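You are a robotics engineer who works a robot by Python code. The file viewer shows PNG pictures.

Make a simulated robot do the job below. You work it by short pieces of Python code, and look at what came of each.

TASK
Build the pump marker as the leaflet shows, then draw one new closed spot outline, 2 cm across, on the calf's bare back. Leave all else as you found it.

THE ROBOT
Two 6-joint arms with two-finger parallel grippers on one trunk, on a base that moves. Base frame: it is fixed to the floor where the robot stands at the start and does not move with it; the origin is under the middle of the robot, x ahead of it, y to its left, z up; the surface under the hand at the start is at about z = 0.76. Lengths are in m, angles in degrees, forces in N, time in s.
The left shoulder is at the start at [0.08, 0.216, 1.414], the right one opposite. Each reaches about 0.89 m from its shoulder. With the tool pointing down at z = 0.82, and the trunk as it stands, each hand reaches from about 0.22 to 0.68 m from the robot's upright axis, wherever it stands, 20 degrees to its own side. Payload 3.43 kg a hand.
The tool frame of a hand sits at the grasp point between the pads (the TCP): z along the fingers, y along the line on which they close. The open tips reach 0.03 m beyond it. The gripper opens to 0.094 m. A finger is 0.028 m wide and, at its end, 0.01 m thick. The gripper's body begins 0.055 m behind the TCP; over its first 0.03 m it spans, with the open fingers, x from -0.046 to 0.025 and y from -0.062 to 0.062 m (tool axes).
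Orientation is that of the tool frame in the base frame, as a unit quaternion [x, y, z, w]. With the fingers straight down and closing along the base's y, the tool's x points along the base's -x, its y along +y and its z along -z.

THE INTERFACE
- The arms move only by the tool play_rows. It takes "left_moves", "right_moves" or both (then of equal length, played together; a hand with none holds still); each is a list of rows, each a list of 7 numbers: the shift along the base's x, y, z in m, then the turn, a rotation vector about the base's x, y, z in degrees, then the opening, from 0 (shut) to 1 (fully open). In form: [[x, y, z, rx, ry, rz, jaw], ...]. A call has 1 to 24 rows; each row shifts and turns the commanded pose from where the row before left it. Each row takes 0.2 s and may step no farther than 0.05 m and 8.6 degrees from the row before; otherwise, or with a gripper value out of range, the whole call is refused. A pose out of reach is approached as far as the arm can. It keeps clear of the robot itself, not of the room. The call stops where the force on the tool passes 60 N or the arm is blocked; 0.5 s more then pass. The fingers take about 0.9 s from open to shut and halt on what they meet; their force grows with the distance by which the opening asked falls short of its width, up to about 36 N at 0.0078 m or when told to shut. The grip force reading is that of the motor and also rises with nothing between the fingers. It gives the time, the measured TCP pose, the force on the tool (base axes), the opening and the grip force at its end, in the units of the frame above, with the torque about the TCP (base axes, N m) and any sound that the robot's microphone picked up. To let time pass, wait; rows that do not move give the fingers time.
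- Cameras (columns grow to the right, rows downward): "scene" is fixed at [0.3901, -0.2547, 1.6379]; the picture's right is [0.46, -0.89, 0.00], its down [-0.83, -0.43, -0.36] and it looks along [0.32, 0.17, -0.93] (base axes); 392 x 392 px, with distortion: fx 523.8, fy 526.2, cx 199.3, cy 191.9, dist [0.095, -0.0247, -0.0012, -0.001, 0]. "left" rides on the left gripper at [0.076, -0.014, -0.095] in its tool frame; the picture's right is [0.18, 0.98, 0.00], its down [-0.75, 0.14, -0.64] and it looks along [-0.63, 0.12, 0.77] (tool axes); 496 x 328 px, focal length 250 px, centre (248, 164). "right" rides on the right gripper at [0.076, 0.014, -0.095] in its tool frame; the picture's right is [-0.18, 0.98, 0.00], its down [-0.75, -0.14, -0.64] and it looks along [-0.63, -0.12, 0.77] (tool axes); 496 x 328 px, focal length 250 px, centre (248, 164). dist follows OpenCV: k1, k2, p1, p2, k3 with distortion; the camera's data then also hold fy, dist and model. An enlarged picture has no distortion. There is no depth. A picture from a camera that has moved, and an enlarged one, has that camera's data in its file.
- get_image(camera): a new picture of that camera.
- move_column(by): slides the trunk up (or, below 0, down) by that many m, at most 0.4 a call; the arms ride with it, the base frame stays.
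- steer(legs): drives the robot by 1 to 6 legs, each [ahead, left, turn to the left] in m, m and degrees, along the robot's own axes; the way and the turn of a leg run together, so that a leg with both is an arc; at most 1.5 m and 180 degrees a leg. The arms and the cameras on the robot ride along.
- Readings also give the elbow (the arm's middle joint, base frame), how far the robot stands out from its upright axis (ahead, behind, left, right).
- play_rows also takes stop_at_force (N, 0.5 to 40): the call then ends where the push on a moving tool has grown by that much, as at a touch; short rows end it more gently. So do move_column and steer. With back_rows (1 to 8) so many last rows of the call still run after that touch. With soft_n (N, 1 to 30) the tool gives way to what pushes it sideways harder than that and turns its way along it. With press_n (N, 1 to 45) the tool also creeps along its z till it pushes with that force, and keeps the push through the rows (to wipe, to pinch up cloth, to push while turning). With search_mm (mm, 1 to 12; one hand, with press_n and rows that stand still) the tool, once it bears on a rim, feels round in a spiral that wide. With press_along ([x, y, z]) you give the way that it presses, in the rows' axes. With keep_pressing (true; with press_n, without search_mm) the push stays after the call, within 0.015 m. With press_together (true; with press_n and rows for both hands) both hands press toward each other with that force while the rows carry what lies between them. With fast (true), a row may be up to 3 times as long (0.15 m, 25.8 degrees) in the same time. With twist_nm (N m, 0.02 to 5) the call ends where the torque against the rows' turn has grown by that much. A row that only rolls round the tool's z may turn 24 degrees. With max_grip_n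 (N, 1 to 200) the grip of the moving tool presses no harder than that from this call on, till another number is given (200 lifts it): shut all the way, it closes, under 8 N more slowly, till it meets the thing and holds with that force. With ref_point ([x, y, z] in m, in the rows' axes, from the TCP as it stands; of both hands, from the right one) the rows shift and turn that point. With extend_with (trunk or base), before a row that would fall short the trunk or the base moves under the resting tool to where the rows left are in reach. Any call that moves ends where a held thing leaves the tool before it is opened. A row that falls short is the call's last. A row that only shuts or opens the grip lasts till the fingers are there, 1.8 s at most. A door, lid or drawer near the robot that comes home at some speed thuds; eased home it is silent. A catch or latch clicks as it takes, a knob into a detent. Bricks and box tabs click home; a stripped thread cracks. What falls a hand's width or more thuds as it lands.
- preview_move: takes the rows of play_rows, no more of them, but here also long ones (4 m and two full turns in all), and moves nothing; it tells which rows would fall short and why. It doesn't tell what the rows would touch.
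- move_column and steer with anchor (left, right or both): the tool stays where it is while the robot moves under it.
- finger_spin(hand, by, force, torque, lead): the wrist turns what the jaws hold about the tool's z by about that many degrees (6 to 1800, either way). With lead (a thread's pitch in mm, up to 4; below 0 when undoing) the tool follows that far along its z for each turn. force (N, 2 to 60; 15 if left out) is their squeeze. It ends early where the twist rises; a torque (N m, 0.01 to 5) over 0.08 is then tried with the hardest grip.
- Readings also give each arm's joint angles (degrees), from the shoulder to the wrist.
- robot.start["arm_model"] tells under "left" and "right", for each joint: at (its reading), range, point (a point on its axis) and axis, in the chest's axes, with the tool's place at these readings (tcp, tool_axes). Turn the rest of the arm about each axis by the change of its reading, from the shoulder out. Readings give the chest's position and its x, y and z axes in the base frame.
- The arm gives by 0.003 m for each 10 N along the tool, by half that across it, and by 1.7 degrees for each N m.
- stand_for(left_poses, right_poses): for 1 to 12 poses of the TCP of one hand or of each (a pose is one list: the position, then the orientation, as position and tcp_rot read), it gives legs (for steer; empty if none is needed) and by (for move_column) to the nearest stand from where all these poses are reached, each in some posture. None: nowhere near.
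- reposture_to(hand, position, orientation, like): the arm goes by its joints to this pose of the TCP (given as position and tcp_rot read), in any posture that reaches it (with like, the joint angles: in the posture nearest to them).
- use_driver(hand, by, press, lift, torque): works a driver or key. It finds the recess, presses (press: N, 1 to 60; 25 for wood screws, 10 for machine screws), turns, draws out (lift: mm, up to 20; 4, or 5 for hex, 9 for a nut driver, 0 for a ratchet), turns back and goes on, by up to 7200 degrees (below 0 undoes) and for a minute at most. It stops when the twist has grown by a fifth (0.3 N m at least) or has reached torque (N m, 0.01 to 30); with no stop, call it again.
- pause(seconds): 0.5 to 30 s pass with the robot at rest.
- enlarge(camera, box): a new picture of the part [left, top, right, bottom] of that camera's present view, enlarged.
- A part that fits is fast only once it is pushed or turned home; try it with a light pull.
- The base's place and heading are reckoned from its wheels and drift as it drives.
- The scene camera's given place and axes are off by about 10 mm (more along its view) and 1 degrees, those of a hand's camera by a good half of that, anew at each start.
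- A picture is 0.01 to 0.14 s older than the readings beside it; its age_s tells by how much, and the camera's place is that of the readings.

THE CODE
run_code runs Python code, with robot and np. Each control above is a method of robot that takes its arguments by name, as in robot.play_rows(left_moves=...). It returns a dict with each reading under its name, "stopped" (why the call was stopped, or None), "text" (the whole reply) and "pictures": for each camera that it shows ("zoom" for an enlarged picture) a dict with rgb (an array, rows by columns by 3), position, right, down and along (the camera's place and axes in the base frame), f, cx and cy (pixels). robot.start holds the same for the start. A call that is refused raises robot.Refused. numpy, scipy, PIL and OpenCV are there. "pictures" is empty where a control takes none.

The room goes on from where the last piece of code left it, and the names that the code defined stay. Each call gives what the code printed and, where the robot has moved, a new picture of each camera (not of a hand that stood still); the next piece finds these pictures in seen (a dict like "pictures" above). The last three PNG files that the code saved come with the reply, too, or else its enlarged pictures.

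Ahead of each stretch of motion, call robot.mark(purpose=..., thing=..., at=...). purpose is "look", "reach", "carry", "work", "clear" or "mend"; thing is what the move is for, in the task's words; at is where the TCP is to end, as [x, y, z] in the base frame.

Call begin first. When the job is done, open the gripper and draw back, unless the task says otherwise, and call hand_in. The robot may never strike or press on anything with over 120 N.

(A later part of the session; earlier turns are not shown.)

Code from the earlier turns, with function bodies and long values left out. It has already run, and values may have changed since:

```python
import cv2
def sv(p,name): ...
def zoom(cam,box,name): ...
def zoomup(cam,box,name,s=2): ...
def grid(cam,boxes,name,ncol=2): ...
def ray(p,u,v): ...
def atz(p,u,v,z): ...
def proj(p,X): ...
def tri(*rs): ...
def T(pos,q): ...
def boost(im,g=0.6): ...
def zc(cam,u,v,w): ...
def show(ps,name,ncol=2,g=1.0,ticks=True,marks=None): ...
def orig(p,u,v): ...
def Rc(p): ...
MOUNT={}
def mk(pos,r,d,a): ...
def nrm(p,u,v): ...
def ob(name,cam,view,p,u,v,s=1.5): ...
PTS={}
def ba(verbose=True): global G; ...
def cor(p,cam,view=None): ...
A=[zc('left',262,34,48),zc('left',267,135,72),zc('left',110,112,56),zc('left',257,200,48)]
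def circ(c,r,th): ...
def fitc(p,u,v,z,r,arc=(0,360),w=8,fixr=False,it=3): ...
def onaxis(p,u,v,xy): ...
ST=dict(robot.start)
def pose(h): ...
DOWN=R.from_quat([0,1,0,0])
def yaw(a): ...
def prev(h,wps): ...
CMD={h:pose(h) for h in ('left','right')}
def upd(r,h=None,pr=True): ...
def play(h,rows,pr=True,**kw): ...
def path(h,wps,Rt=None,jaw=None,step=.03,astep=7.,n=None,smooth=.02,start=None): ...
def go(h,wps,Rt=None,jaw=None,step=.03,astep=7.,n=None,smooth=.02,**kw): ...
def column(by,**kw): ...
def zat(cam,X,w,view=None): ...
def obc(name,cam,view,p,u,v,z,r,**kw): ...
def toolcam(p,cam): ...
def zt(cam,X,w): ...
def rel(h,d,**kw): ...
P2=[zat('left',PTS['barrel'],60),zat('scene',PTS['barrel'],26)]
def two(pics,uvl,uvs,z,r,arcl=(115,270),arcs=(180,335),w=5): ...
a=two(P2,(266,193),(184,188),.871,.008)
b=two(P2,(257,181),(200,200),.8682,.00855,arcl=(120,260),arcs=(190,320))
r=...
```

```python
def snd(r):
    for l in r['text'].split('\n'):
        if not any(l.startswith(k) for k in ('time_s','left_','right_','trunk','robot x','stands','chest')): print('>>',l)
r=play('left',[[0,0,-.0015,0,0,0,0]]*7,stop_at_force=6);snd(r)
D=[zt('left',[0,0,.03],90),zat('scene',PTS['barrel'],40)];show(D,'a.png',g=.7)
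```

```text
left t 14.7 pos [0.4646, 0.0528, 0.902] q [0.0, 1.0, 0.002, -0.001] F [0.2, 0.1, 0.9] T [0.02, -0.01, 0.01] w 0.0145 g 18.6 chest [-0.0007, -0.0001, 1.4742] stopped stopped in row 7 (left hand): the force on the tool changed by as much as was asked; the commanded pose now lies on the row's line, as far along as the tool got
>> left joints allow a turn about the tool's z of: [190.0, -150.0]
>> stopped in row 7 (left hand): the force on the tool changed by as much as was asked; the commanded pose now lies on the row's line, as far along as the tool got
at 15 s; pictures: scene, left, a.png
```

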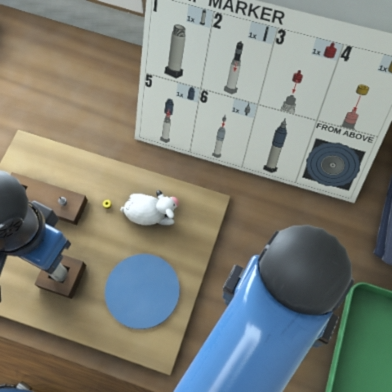

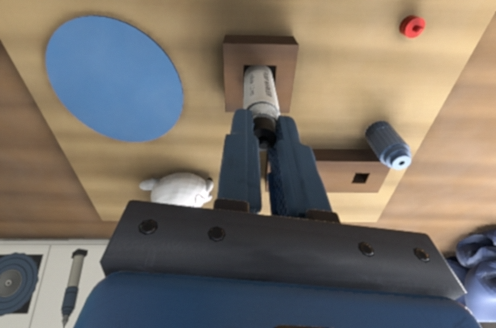

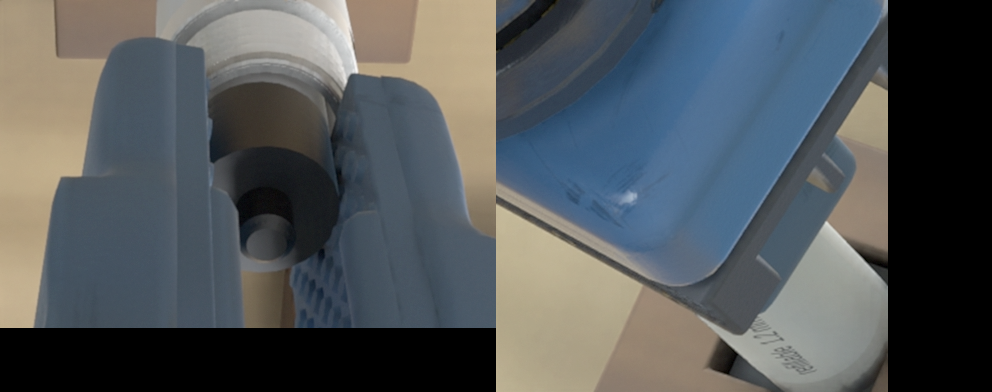

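```python
robot.mark(purpose='work',thing='ink cartridge of the pump marker',at=[0.465,0.0527,0.901])
Z7=[0,0,0,0,0,0,0]
r=play('left',[Z7]*8,press_n=15);snd(r)
D=[zt('left',[0,0,.03],90),zt('left',[0,0,.10],90),zat('scene',PTS['barrel']-[0,0,.06],40)];show(D,'a.png',g=.7)
```

```text
left t 16.4 pos [0.4645, 0.0523, 0.9018] q [0.0, 1.0, 0.003, 0.002] F [-0.6, 2.3, 14.3] T [0.2, 0.06, -0.02] w 0.0145 g 19.3 chest [-0.0008, 0.0008, 1.4753] stopped None
>> left joints allow a turn about the tool's z of: [190.0, -150.0]
at 16 s; pictures: scene, a.png
```

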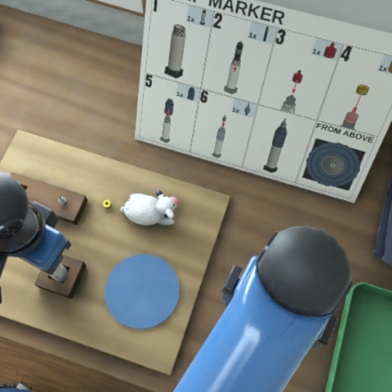

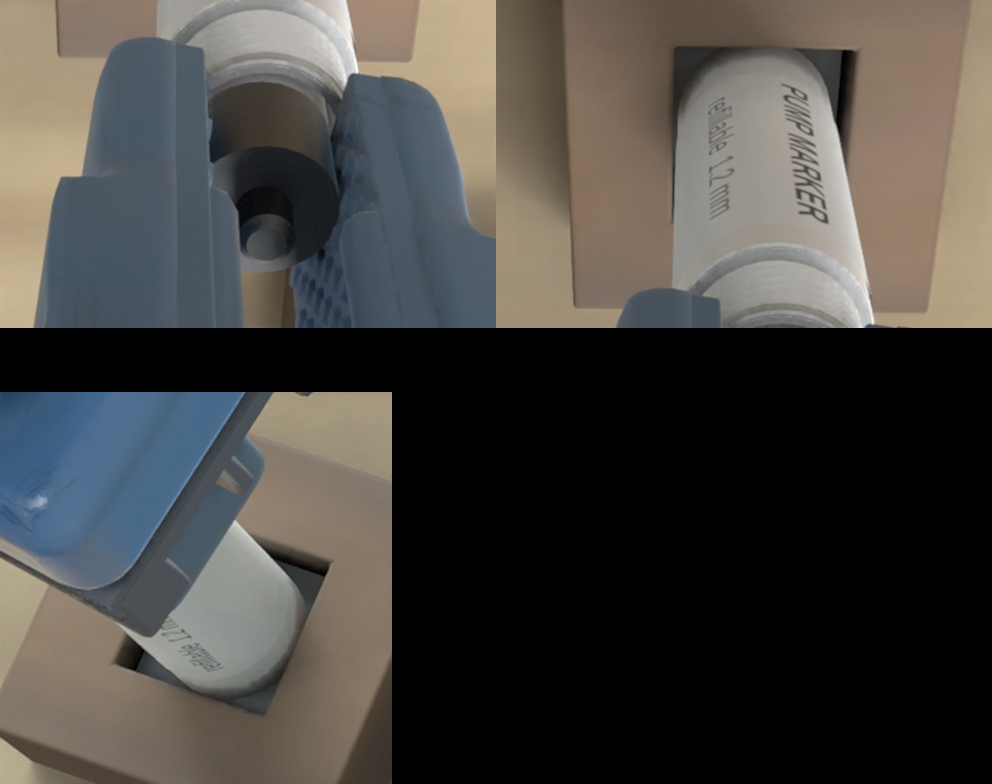

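```python
r=play('left',[[0,0,.002,0,0,0,0]]*3,stop_at_force=20);snd(r)
D2=[zt('left',[0,0,.03],90),zt('left',[0,0,.10],90)];show(D[:2]+D2,'a.png',g=.7)
```

```text
left t 17.4 pos [0.4648, 0.0526, 0.902] q [0.0, 1.0, 0.003, 0.0] F [0.4, 1.6, 1.9] T [0.08, -0.04, -0.03] w 0.0145 g 18.6 chest [0.0008, 0.0009, 1.4742] stopped None
>> left joints allow a turn about the tool's z of: [190.0, -150.0]
at 17 s; pictures: scene, a.png
```

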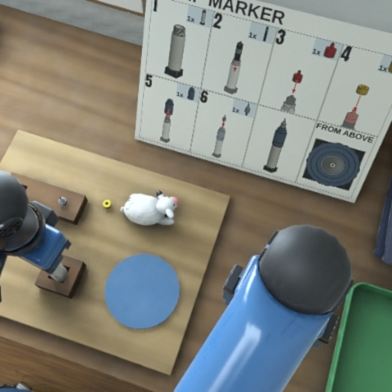

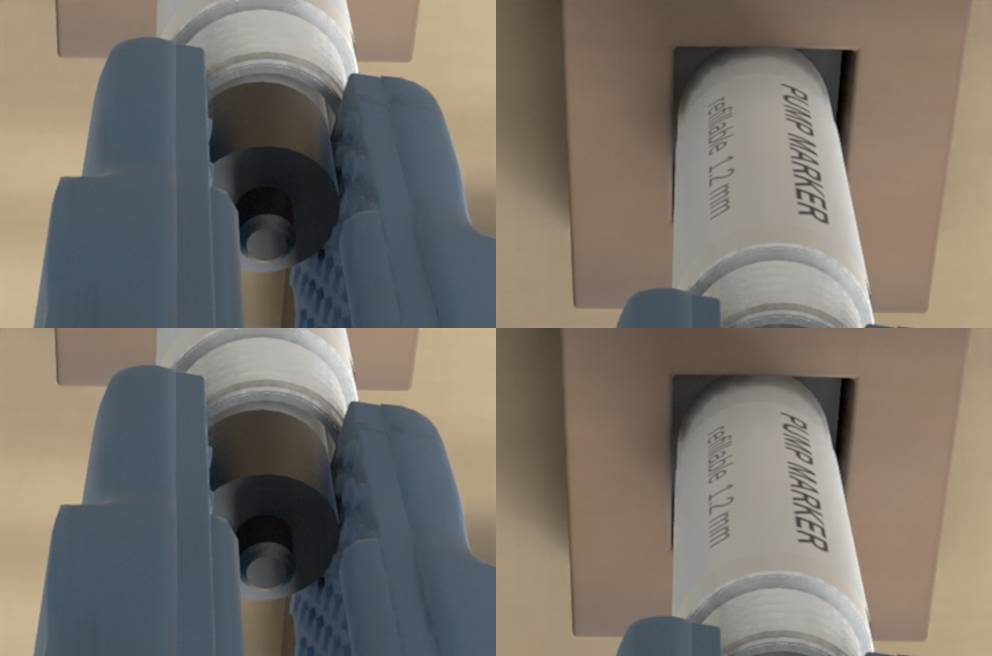

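```python
r=play('left',[[0,0,.002,0,0,0,0]]*2,stop_at_force=6);snd(r)
D2=[zt('left',[0,0,.03],90),zt('left',[0,0,.10],90)];show(D[:2]+D2,'a.png',g=.7)
```

```text
left t 18.3 pos [0.4647, 0.0523, 0.9051] q [0.0, 1.0, 0.003, 0.001] F [-0.3, 0.4, 0.1] T [0.07, -0.08, 0.03] w 0.0145 g 18.4 chest [0.0003, 0.001, 1.4743] stopped None
>> left joints allow a turn about the tool's z of: [190.0, -150.0]
at 18 s; pictures: scene, left, a.png
```

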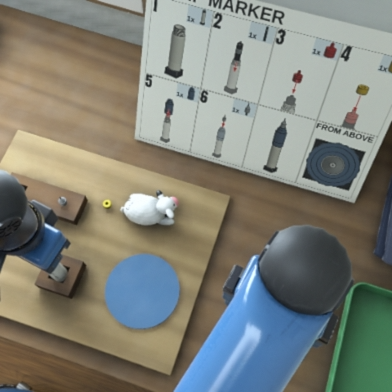

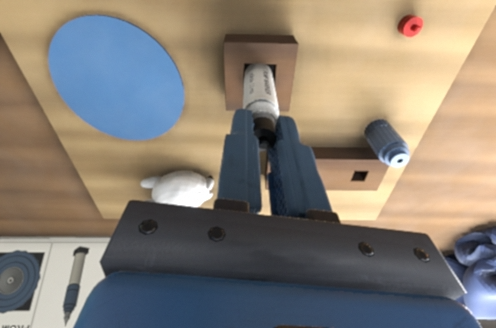

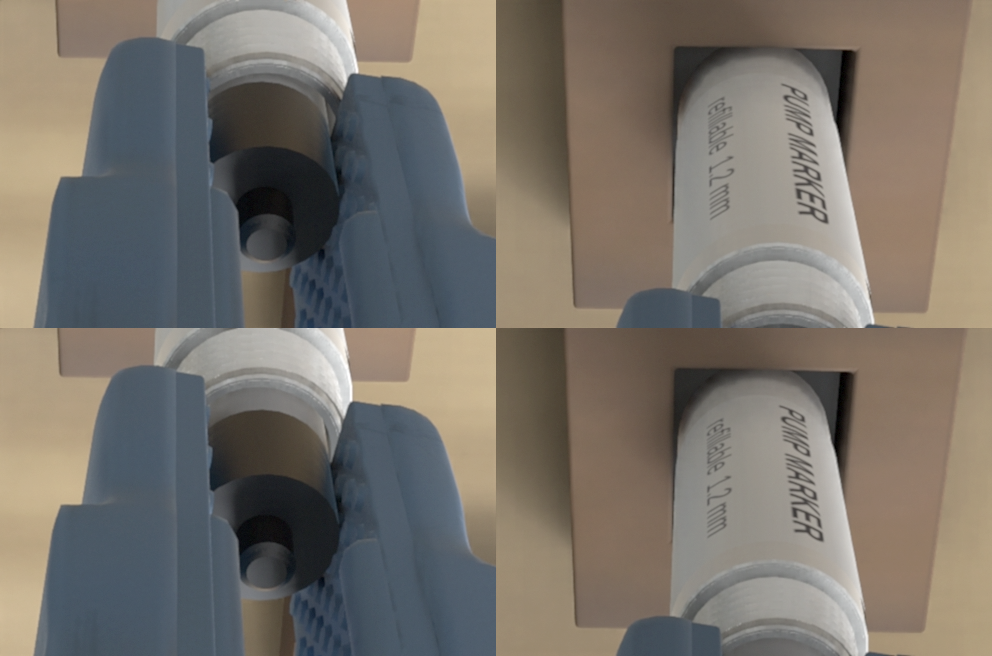

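```python
LF=[zc('scene',290,103,24),zc('scene',351,117,26),zc('scene',167,116,30),zc('scene',278,136,44)]
show(LF,'a.png',g=.8)
LG=[zc('scene',266,33,20),zc('scene',248,108,18),zc('scene',330,50,20),zc('scene',222,131,34)]
show(LG,'b.png',g=.8)
```

```text
at 18 s; pictures: a.png, b.png
```

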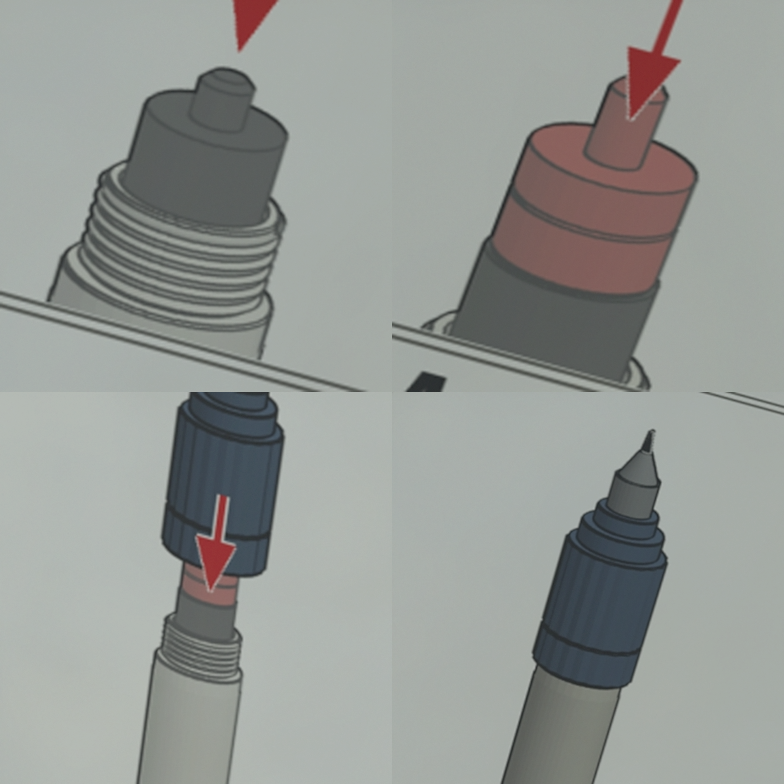

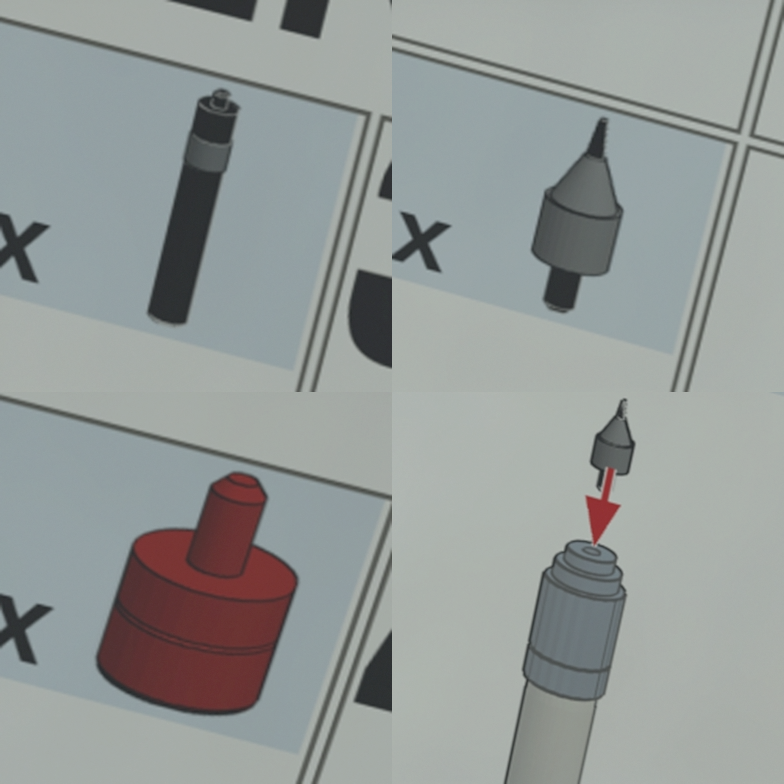

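```python
p=cor(D[0],'left');p2=cor(D[1],'left')
c=fitc(p,268,213,.883,.008,arc=(60,250),fixr=True,w=6);print(c[0],c[3])
ax=c[0]
def edgez(p,u,v,ax,r):
    o,d=ray(p,u,v);a=d[:2]@d[:2];b=2*(o[:2]-ax[:2])@d[:2];cc=(o[:2]-ax[:2])@(o[:2]-ax[:2])-r*r;t=(-b-np.sqrt(b*b-4*a*cc))/2/a;return o+t*d
print('top',edgez(p,266,147,ax,.008),'band',edgez(p,262,82,ax,.008),'nub',onaxis(p,266,244,ax))
q=cor(A[3],'left','L0');print('start pic: top',edgez(q,252,178,PTS['cartface'],.008),'band',edgez(q,249,90,PTS['cartface'],.008),edgez(q,247,13,PTS['cartface'],.008))
im=cv2.resize(boost(D[0]['rgb'],.8)[0:200,140:390],None,fx=4,fy=4,interpolation=cv2.INTER_CUBIC)
for z,rr in ((.871,.00855),(.871,.010),(.8582,.0125)):
    for m in proj(p,circ([ax[0],ax[1],z],rr,np.radians(np.arange(100,280,10)))):
        cv2.circle(im,(int((m[0]-140+.5)*4),int((m[1]+.5)*4)),2,(0,255,0),-1)
sv(im,'a.png')
```

```text
[0.4641 0.0531 0.883 ] (0.47, 42)
top [0.4562 0.0517 0.8832] band [0.4562 0.052  0.8701] nub [0.4641 0.0531 0.8888]
start pic: top [0.5513 0.1938 0.8626] band [0.5513 0.1939 0.8497] [0.5512 0.1941 0.8376]
at 18 s; pictures: a.png
```

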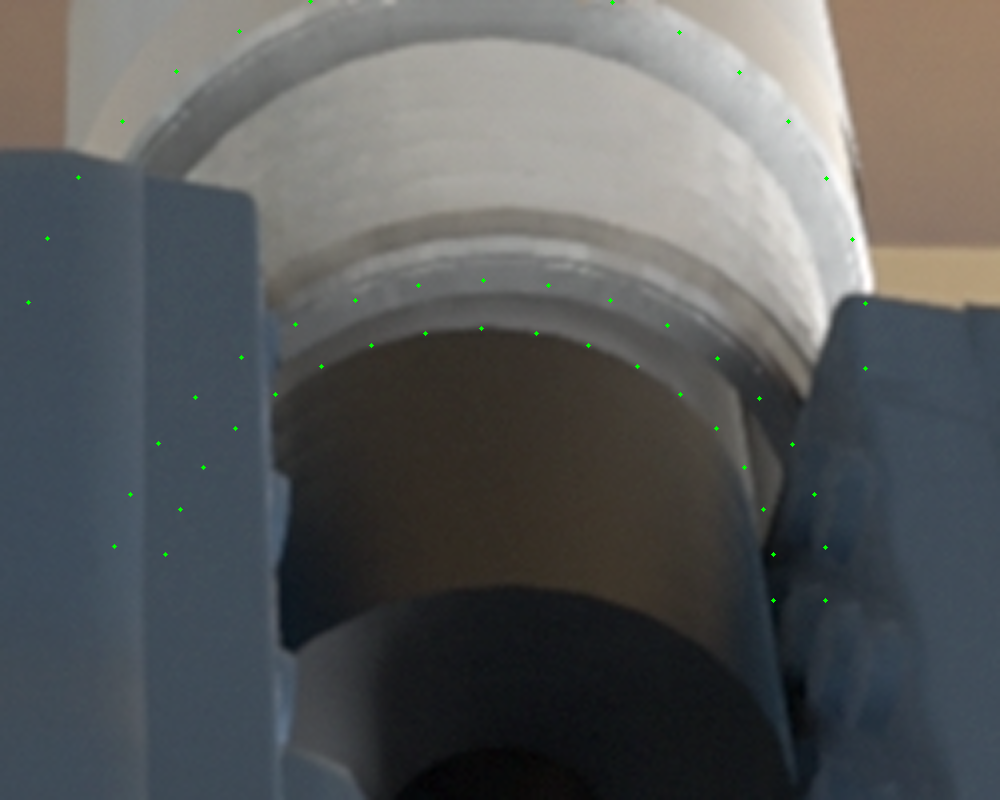

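```python
im=cv2.resize(boost(LF[0]['rgb'],.7)[40:370,20:350],None,fx=3,fy=3,interpolation=cv2.INTER_CUBIC);sv(im,'a.png')
H=[zc('scene',178,48,60),zc('scene',237,66,60),zc('scene',179,33,20),zc('scene',240,53,26)];show(H,'b.png',g=.7)
```

```text
at 18 s; pictures: a.png, b.png
```

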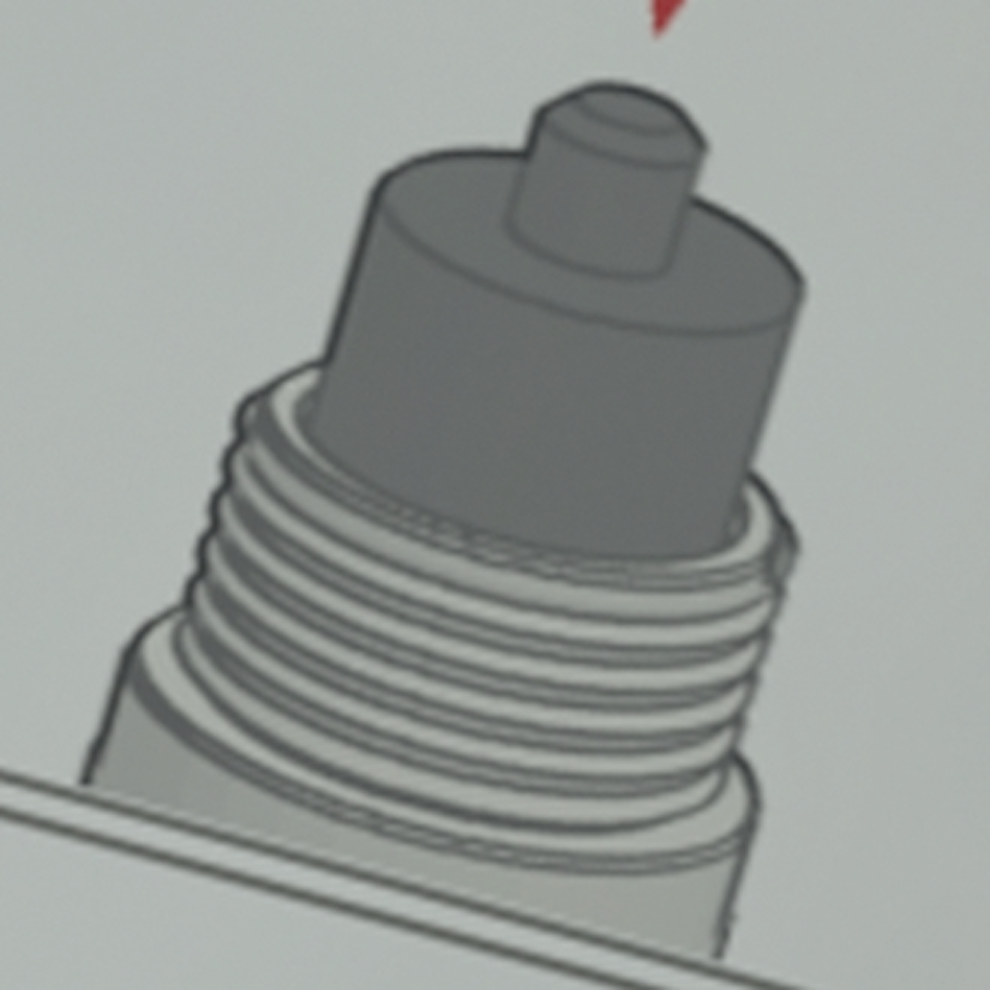

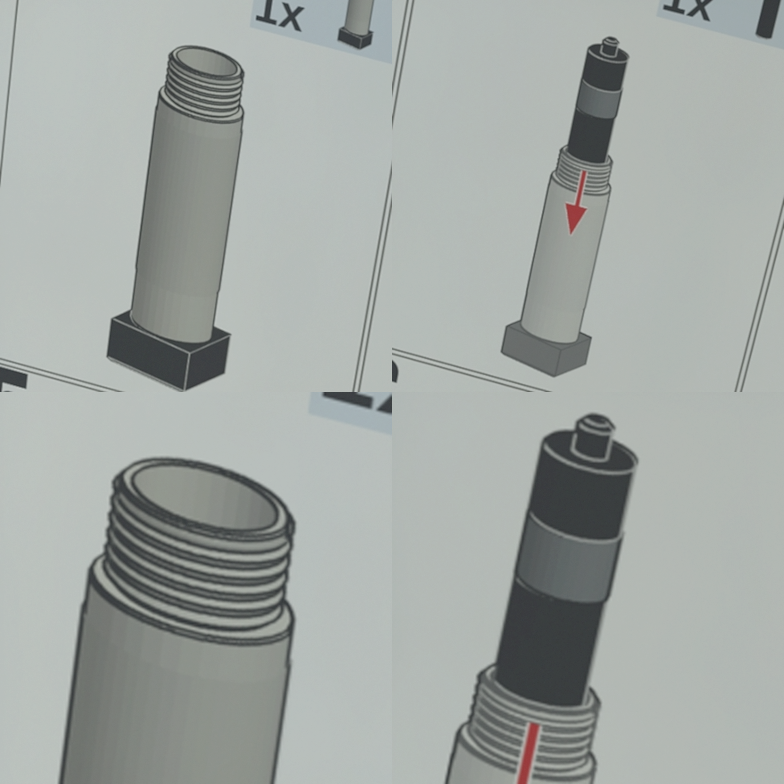

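```python
r=play('left',[[0.0002,.0005,0,0,0,0,0.22]]);snd(r)
D3=[zt('left',[0,0,.03],90),zt('left',[0,0,.10],90)];show(D[:2]+D3,'a.png',g=.7)
```

```text
left t 19.1 pos [0.4648, 0.0539, 0.9048] q [0.0, 1.0, 0.003, 0.001] F [0.5, 0.3, 0.2] T [0.0, 0.01, -0.02] w 0.0205 g 0.0 chest [0.0003, 0.0001, 1.4746] stopped None
>> left joints allow a turn about the tool's z of: [190.0, -150.0]
at 19 s; pictures: scene, left, a.png
```

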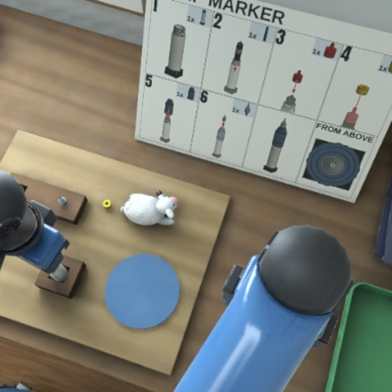

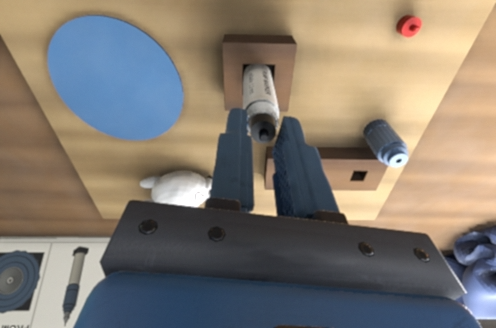

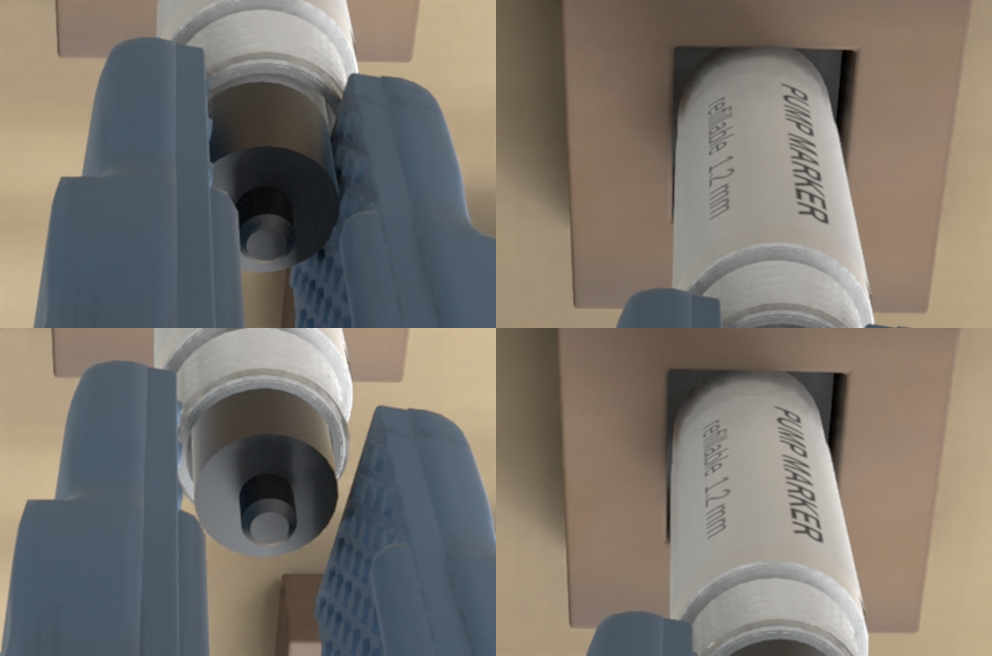

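```python
D4=zt('left',[0,0,.03],60);p=cor(D4,'left')
b=fitc(p,*proj(p,atz(cor(D3[0],'left'),265,125,.8682)),.8682,.00855,arc=(120,250),w=5);print(b[0],b[1],b[3])
t=fitc(p,*proj(p,atz(cor(D3[0],'left'),266,168,.878)),.878,.008,w=5);print(t[0],t[1],t[3])
print('top on barrel axis',onaxis(p,*proj(p,t[0]),b[0]))
show([D4],'a.png',ncol=1,g=.7,marks=[np.r_[b[2],t[2]]])
```

```text
[0.4655 0.053  0.8682] 0.009319281704823412 (0.54, 33)
[0.4643 0.0526 0.878 ] 0.007954570307570377 (0.36, 45)
top on barrel axis [0.4655 0.053  0.8761]
at 19 s; pictures: a.png
```

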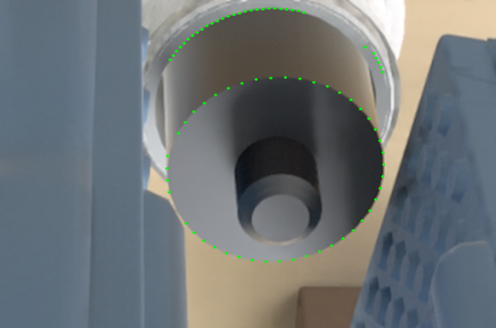

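```python
CMD['left']=(np.array([0.4648,0.0535,0.905]),DOWN)
robot.mark(purpose='reach',thing='red valve of the pump marker',at=[0.4055,0.1715,0.799])
r=go('left',[[0.4648,0.0535,0.932],[0.42,0.143,0.915],[0.4058,0.171,0.86],[0.4058,0.171,0.825]],jaw=.34,smooth=.03)
C=[zat('left',PTS['red'],60),zt('left',[0,0,.03],130)];show(C,'a.png',g=.8,marks=[proj(cor(C[0],'left'),PTS['red']),None])
E=[zat('scene',PTS['barrel']+[0,0,.008],26)];show(E,'b.png',ncol=1,g=.7,marks=[proj(cor(E[0],'scene'),[PTS['barrel']+[0,0,z] for z in (0,.01,.016)])])
```

```text
left t 21.4 pos [0.4081, 0.1708, 0.8257] q [0.001, 1.0, -0.001, 0.002] F [0.7, 0.8, -0.9] T [0.0, 0.02, 0.01] w 0.0304 g 0.1 chest [0.0005, 0.0002, 1.4746] stopped None
at 21 s; pictures: scene, left, a.png, b.png
```

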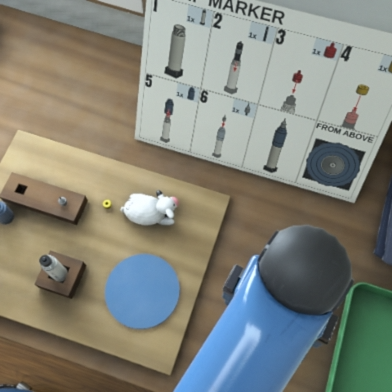

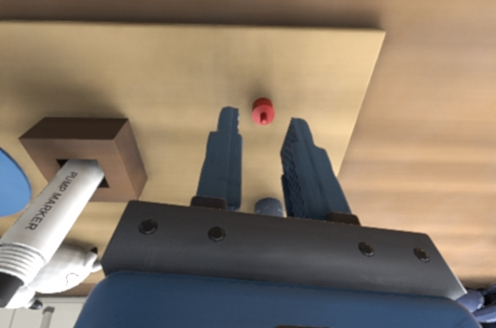

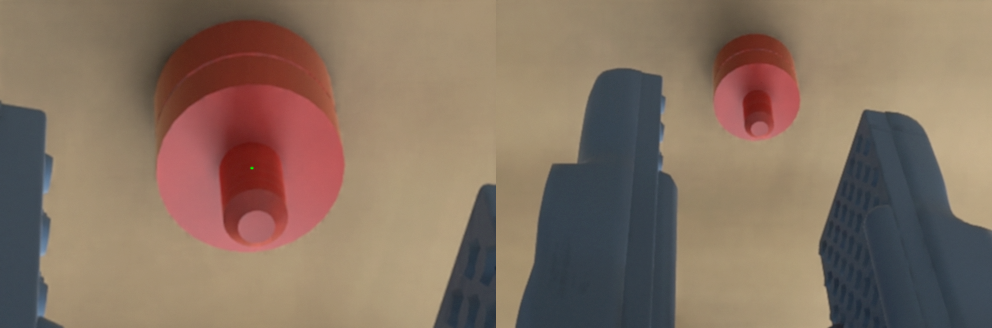

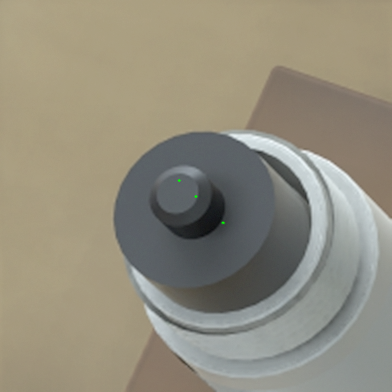

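```python
obc('red','left','L4',C[0],251,168,.7763,.0076)
p=cor(C[0],'left');c=fitc(p,251,168,.7763,.0076)[0]
print('valve bottom',edgez(p,243,20,c,.0076),'line',edgez(p,246,54,c,.0076),'tip',onaxis(p,256,226,c))
ps=cor(E[0],'scene')
b=fitc(ps,222,236,.8682,.00855,arc=(200,320),fixr=True,w=5);print(b[0],b[3])
t=fitc(ps,194,209,.8782,.008,w=5);print(t[0],t[1],t[3],'nub',onaxis(ps,177,193,t[0]))
def intool(p,cam,X):
    pc=cor(p,cam);pt=toolcam(p,cam);return Rc(pt)@(Rc(pc).T@(np.array(X)-pc['position']))+pt['position']
v=intool(C[0],'left',c);print('valve in tool',v)
# want top face at tool z 0.0225 (tips 7.5 mm down its side), x=0,y=0.0005
d=DOWN.apply(v-np.array([0,.0005,.0222]));print(d)
r=rel('left',d,n=4,stop_at_force=4)
C=[zt('left',[0,0,.025],70)];show(C,'a.png',ncol=1,g=.8,marks=[proj(toolcam(C[0],'left'),[0,0,.0222])])
```

```text
red [0.4057 0.1714 0.7763] 0.0152 (0.3, 48) [249.9243 170.1444]
valve bottom [0.3983 0.1697 0.7648] line [0.3983 0.1697 0.7711] tip [0.4057 0.1714 0.7851]
[0.4647 0.0528 0.8682] (0.19, 48)
[0.464  0.0528 0.8782] 0.007918247593967384 (0.23, 45) nub [0.464  0.0528 0.8842]
valve in tool [0.0024 0.0022 0.0472]
[-0.0024  0.0017 -0.025 ]
left t 22.8 pos [0.4032, 0.1725, 0.8003] q [0.001, 1.0, -0.001, 0.002] F [0.8, 0.7, -0.9] T [0.0, -0.04, 0.01] w 0.0304 g 0.0 chest [0.0005, 0.0001, 1.4746] stopped None
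at 23 s; pictures: scene, left, a.png
```

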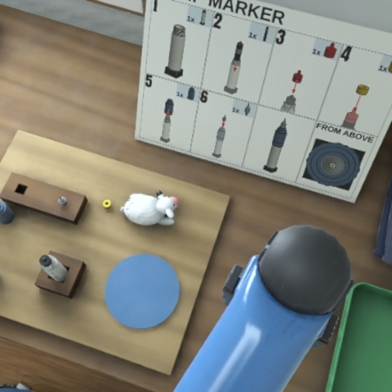

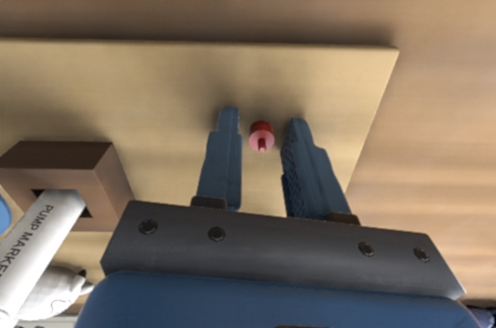

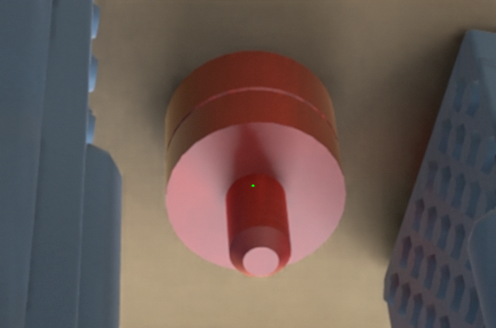

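```python
def now(h='left'):
    g=robot.get_image(camera=h);p=g['pictures'][h];M=np.eye(4);M[:3,:3]=Rc(p);M[:3,3]=p['position'];Tt=M@np.linalg.inv(MOUNT[h])
    return Tt
print(robot.get_image(camera='left')['text'][:200]);print(now()[:3,3],CMD['left'][0])
r=play('left',[Z7],max_grip_n=25)
print(now()[:3,3])
C=[zt('left',[0,0,.025],70)];pt=toolcam(C[0],'left');show(C,'a.png',ncol=1,g=.8,marks=[proj(pt,[0,0,.0222])])
```

```text
taken
[0.4051 0.1715 0.7993] [0.4034 0.1727 0.8   ]
left t 24.2 pos [0.4029, 0.1726, 0.8008] q [0.001, 1.0, -0.001, 0.002] F [0.9, 0.2, 1.2] T [0.01, -0.01, -0.01] w 0.014 g 20.2 chest [0.0005, 0.0001, 1.4746] stopped None
[0.4049 0.1715 0.7997]
at 24 s; pictures: scene, left, a.png
```

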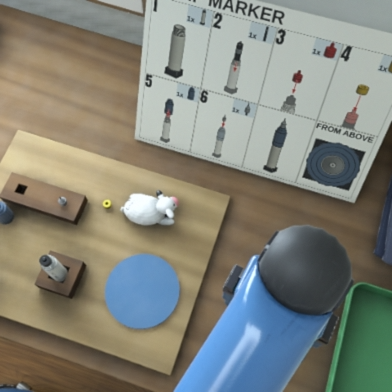

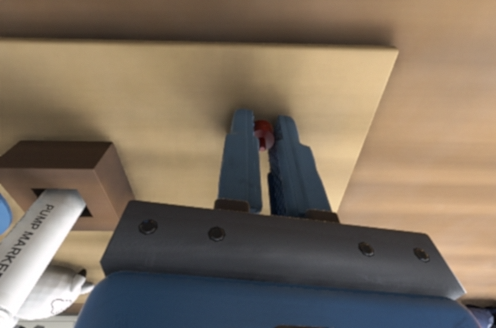

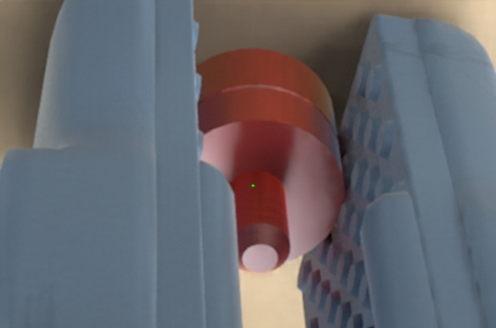

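```python
VT=atz(pt,259,257,.0147);print('stem tip in tool',VT)
VB=np.array([VT[0],VT[1],.035])
nub=np.array([0.4644,0.0528,0.8842])
tg=nub+[0,0,.006]-DOWN.apply(VB);print(tg)
robot.mark(purpose='carry',thing='red valve of the pump marker',at=[float(x) for x in tg-[0,0,.012]])
p0=CMD['left'][0]
r=go('left',[p0+[0,0,.06],[0.435,0.105,0.94],tg+[0,0,.018],tg],smooth=.03)
print(now()[:3,3])
C=[zt('left',[0,0,.035],70),zt('left',[0,0,.10],130)];pt=toolcam(C[0],'left');show(C,'a.png',g=.8,marks=[proj(pt,circ(VB+[0,0,.012],.008,np.radians(np.arange(0,360,20)))),None])
```

```text
stem tip in tool [-0.0019  0.0006  0.0147]
[0.4625 0.0522 0.9252]
left t 26.9 pos [0.4636, 0.0532, 0.9263] q [0.001, 1.0, -0.001, 0.002] F [0.2, 0.0, -0.8] T [-0.02, -0.01, 0.02] w 0.0139 g 20.0 chest [0.0003, 0.0003, 1.4746] stopped None
[0.4629 0.053  0.9251]
at 27 s; pictures: scene, left, a.png
```

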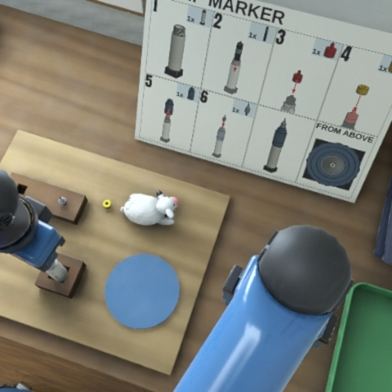

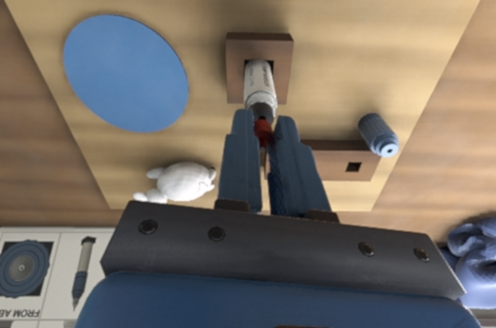

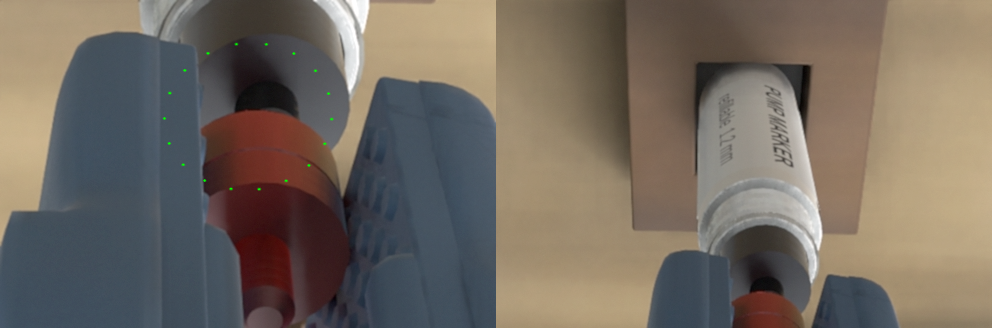

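```python
f1=fitc(pt,266,107,.047,.008,arc=(-50,100),w=5);f1b=fitc(pt,266,107,.047,.008,arc=(-50,100),w=5,fixr=True)
f2=fitc(pt,*proj(pt,VB),.035,.0076,arc=(-45,60),w=6,fixr=True)
f3=fitc(pt,*proj(pt,VB-[0,0,.0115]),.0235,.0076,arc=(-40,130),w=6)
f4=fitc(pt,266,107,.047,.003,arc=(-70,70),w=5)
for f in (f1,f1b,f2,f3,f4):print(f[0],round(f[1],5),f[3])
E=zat('scene',nub,36)
show([C[0],E],'a.png',g=.7,marks=[np.r_[f1[2],f2[2],f3[2],f4[2]],None])
```

```text
[-0.0006  0.0021  0.047 ] 0.00792 (0.3, 46)
[-0.0007  0.0021  0.047 ] 0.008 (0.38, 46)
[-0.0017  0.0006  0.035 ] 0.0076 (0.45, 46)
[-0.0019  0.0007  0.0235] 0.00764 (0.43, 43)
[-0.0005  0.0021  0.047 ] 0.00295 (0.19, 48)
at 27 s; pictures: a.png
```

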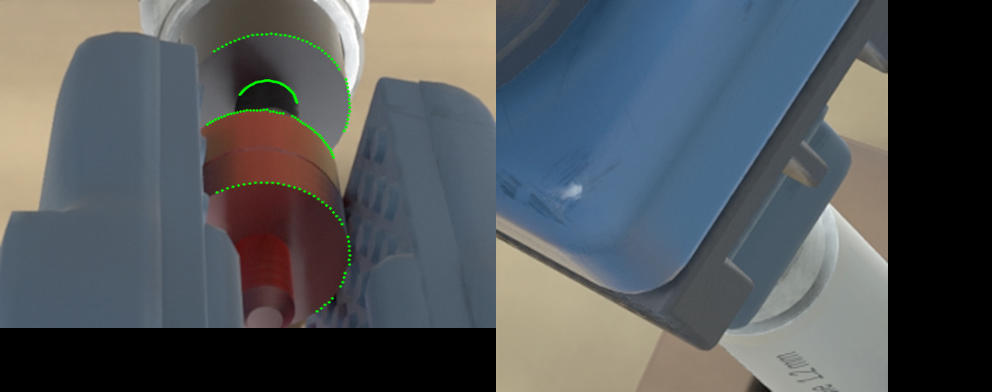

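```python
r=rel('left',[-.0008,.0015,-.004],n=2)
print(now()[:3,3])
C=[zt('left',[0,0,.035],70)];pt=toolcam(C[0],'left')
f1=fitc(pt,*proj(pt,[-.0015,.0006,.043]),.043,.008,arc=(-50,70),w=10,fixr=True);print(f1[0],f1[3])
show(C+C,'a.png',g=.8,marks=[proj(pt,circ(f2[0]+[0,0,.008],.008,np.radians(np.arange(0,360,20)))),f1[2]])
```

```text
left t 27.5 pos [0.4612, 0.0545, 0.9222] q [0.001, 1.0, -0.001, 0.002] F [-0.3, -0.2, -0.8] T [-0.02, -0.03, 0.01] w 0.0139 g 20.4 chest [0.0004, 0.0001, 1.4745] stopped None
[0.4608 0.0538 0.9207]
[-0.0024  0.0007  0.043 ] (0.34, 45)
at 28 s; pictures: scene, left, a.png
```

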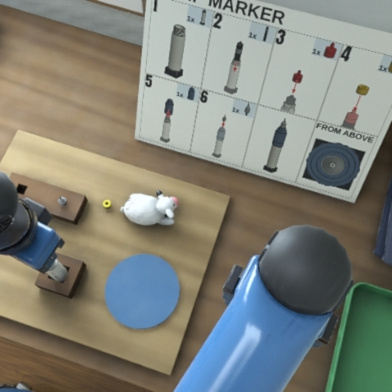

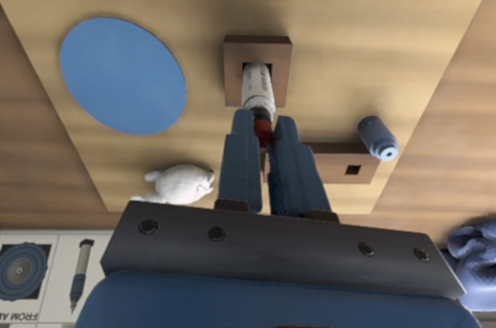

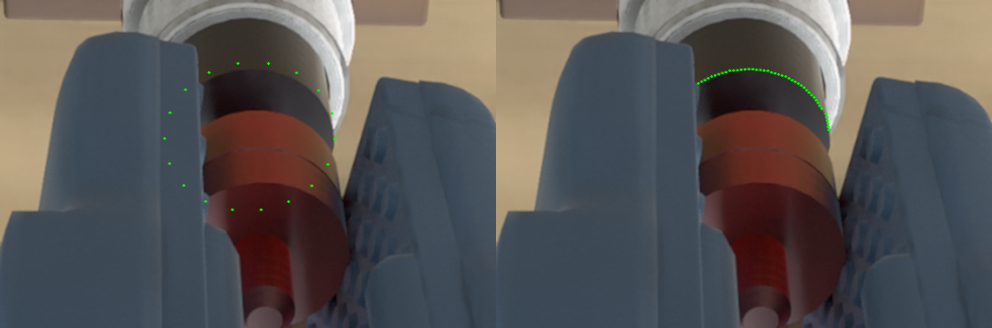

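```python
r=play('left',[[.0007,0,-.0005,0,0,0,0]]+[[0,0,-.0012,0,0,0,0]]*10,stop_at_force=5);snd(r)
print(now()[:3,3])
C=[zt('left',[0,0,.035],70)];show(C,'a.png',ncol=1,g=.7)
```

```text
left t 30.3 pos [0.4647, 0.0538, 0.9125] q [0.001, 1.0, -0.001, 0.002] F [0.3, -0.4, 1.5] T [0.01, 0.0, -0.02] w 0.0139 g 20.1 chest [0.0003, -0.0, 1.4745] stopped stopped in row 11 (left hand): the force on the tool changed by as much as was asked; the commanded pose now lies on the row's line, as far along as the tool got
>> left joints allow a turn about the tool's z of: [190.0, -140.0]
>> stopped in row 11 (left hand): the force on the tool changed by as much as was asked; the commanded pose now lies on the row's line, as far along as the tool got
[0.4644 0.054  0.9126]
at 30 s; pictures: scene, left, a.png
```

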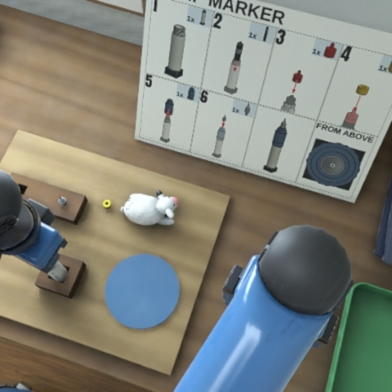

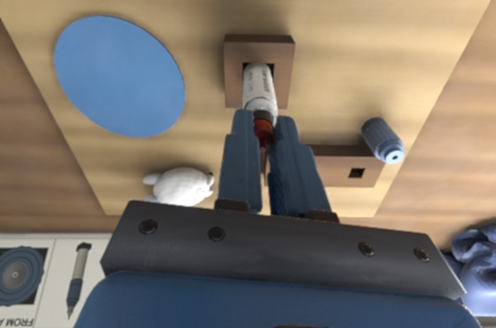

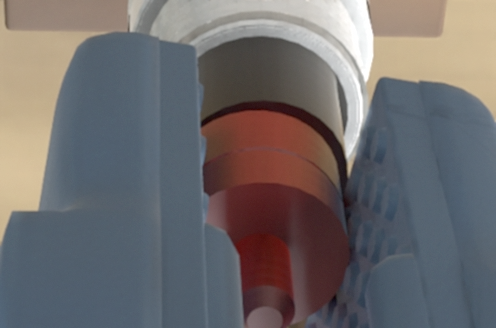

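```python
robot.mark(purpose='work',thing='red valve of the pump marker',at=[0.4645,0.0538,0.912])
r=play('left',[Z7]*7,press_n=14);snd(r)
C1=zt('left',[0,0,.045],90)
r=play('left',[[0,0,.003,0,0,0,0]]*3);snd(r)
C2=zt('left',[0,0,.045],90);show([C1,C2],'a.png',g=.7)
```

```text
left t 31.8 pos [0.4631, 0.0529, 0.9132] q [0.002, 1.0, -0.001, 0.004] F [-0.3, 0.8, 13.4] T [0.05, 0.06, 0.0] w 0.0139 g 20.4 chest [-0.0014, 0.0006, 1.4746] stopped None
>> left joints allow a turn about the tool's z of: [190.0, -150.0]
left t 32.9 pos [0.4631, 0.0532, 0.9157] q [0.0, 1.0, 0.0, 0.002] F [0.1, -0.8, 0.4] T [0.01, 0.03, -0.01] w 0.0139 g 20.2 chest [-0.0, -0.0008, 1.4747] stopped None
>> left joints allow a turn about the tool's z of: [190.0, -150.0]
at 33 s; pictures: scene, a.png
```

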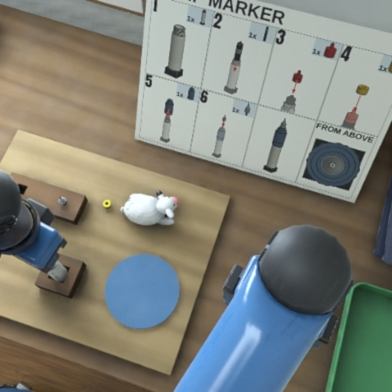

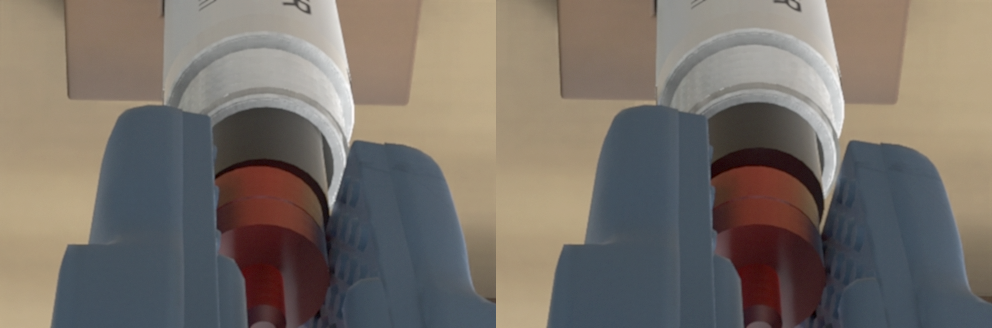

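```python
r=play('left',[[0,0,-.0015,0,0,0,0]]*2+[Z7]*8,press_n=26,max_grip_n=200);snd(r)
C3=zt('left',[0,0,.045],90);show([C1,C3],'a.png',g=.7)
a=np.hstack([cv2.resize(boost(c['rgb'],.6)[80:260,190:360],None,fx=3,fy=3,interpolation=cv2.INTER_CUBIC) for c in (C1,C3)]);sv(a,'b.png')
```

```text
left t 35.1 pos [0.4649, 0.0523, 0.9117] q [0.0, 1.0, 0.001, 0.004] F [-1.4, 1.6, 27.6] T [0.09, 0.04, -0.01] w 0.0137 g 35.7 chest [-0.0027, -0.0018, 1.4747] stopped None
>> left joints allow a turn about the tool's z of: [190.0, -150.0]
at 35 s; pictures: scene, left, a.png, b.png
```

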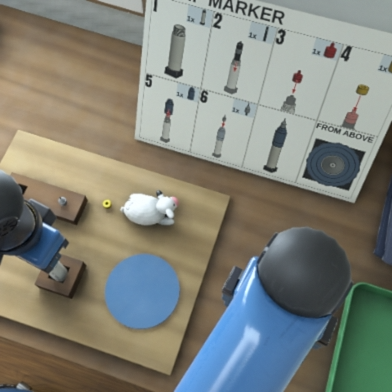

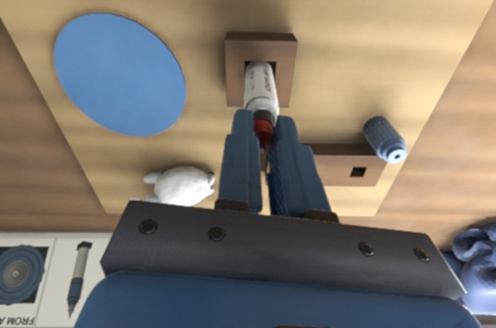

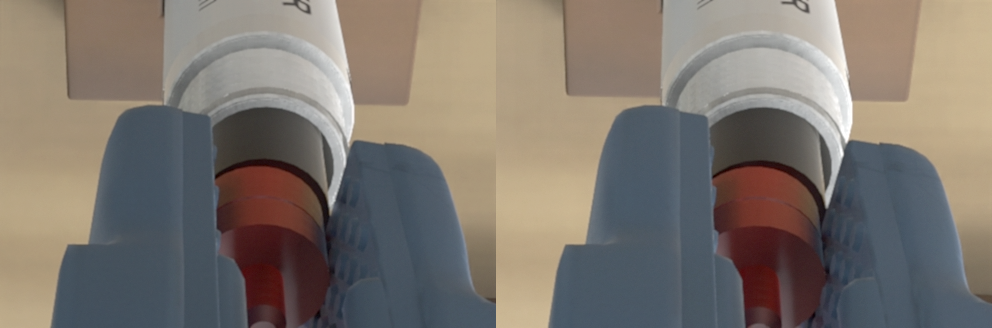

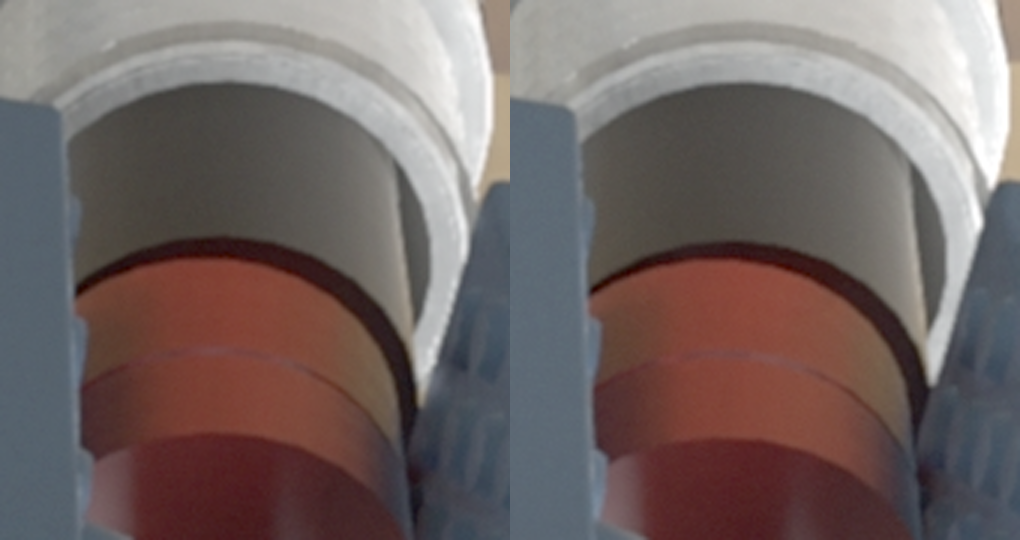

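```python
robot.mark(purpose='clear',thing='red valve of the pump marker',at=[0.464,0.053,0.945])
r=play('left',[[0,0,.0055,0,0,0,0]]*2+[[0,0,0,0,0,0,.29]]);snd(r)
print(now()[:3,3]);CMD['left']=((np.array(ST['left_position'])+now()[:3,3])/2,DOWN)
C4=zt('left',[0,0,.03],70)
robot.mark(purpose='reach',thing='yellow ring of the pump marker',at=[0.6096,0.0548,0.7975])
p0=CMD['left'][0]
r=go('left',[[p0[0],p0[1],.95],[0.6096,0.0548,0.932]],yaw(-80),smooth=.02,astep=8.3)
r=column(-0.10)
print(now()[:3,3])
C=[zat('left',PTS['ring'],60),C4];show(C,'a.png',g=.8,marks=[proj(cor(C[0],'left'),PTS['ring']),None])
E=[zat('scene',PTS['barrel']+[0,0,.015],26)];show(E,'b.png',ncol=1,g=.7)
```

```text
left t 36.2 pos [0.465, 0.0532, 0.9109] q [0.0, 1.0, -0.002, -0.002] F [0.0, 0.1, -0.7] T [0.01, 0.01, 0.02] w 0.0278 g 0.1 chest [0.0, -0.0, 1.4735] stopped None
>> left joints allow a turn about the tool's z of: [190.0, -140.0]
[0.4649 0.052  0.9115]
left t 39.3 pos [0.6096, 0.0556, 0.9302] q [0.643, 0.766, 0.001, -0.001] F [0.2, 0.0, -0.2] T [0.0, -0.01, 0.04] w 0.0278 g 0.1 chest [-0.0002, -0.0001, 1.4736] stopped None
left t 41.0 pos [0.609, 0.0555, 0.8313] q [0.643, 0.766, 0.002, 0.0] F [-1.4, -0.4, 0.1] T [0.0, -0.02, 0.01] w 0.0278 g 0.1 chest [0.0002, -0.0011, 1.3759] stopped None
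right t 41.0 pos [0.525, -0.2733, 0.9074] q [0.0, 1.0, 0.0, 0.0] F [0.0, 0.1, 1.2] T [-0.02, -0.02, 0.02] w 0.0939 g 0.1 chest [0.0002, -0.0011, 1.3759] stopped None
[0.6098 0.0542 0.8318]
at 41 s; pictures: scene, right, left, a.png, b.png
```

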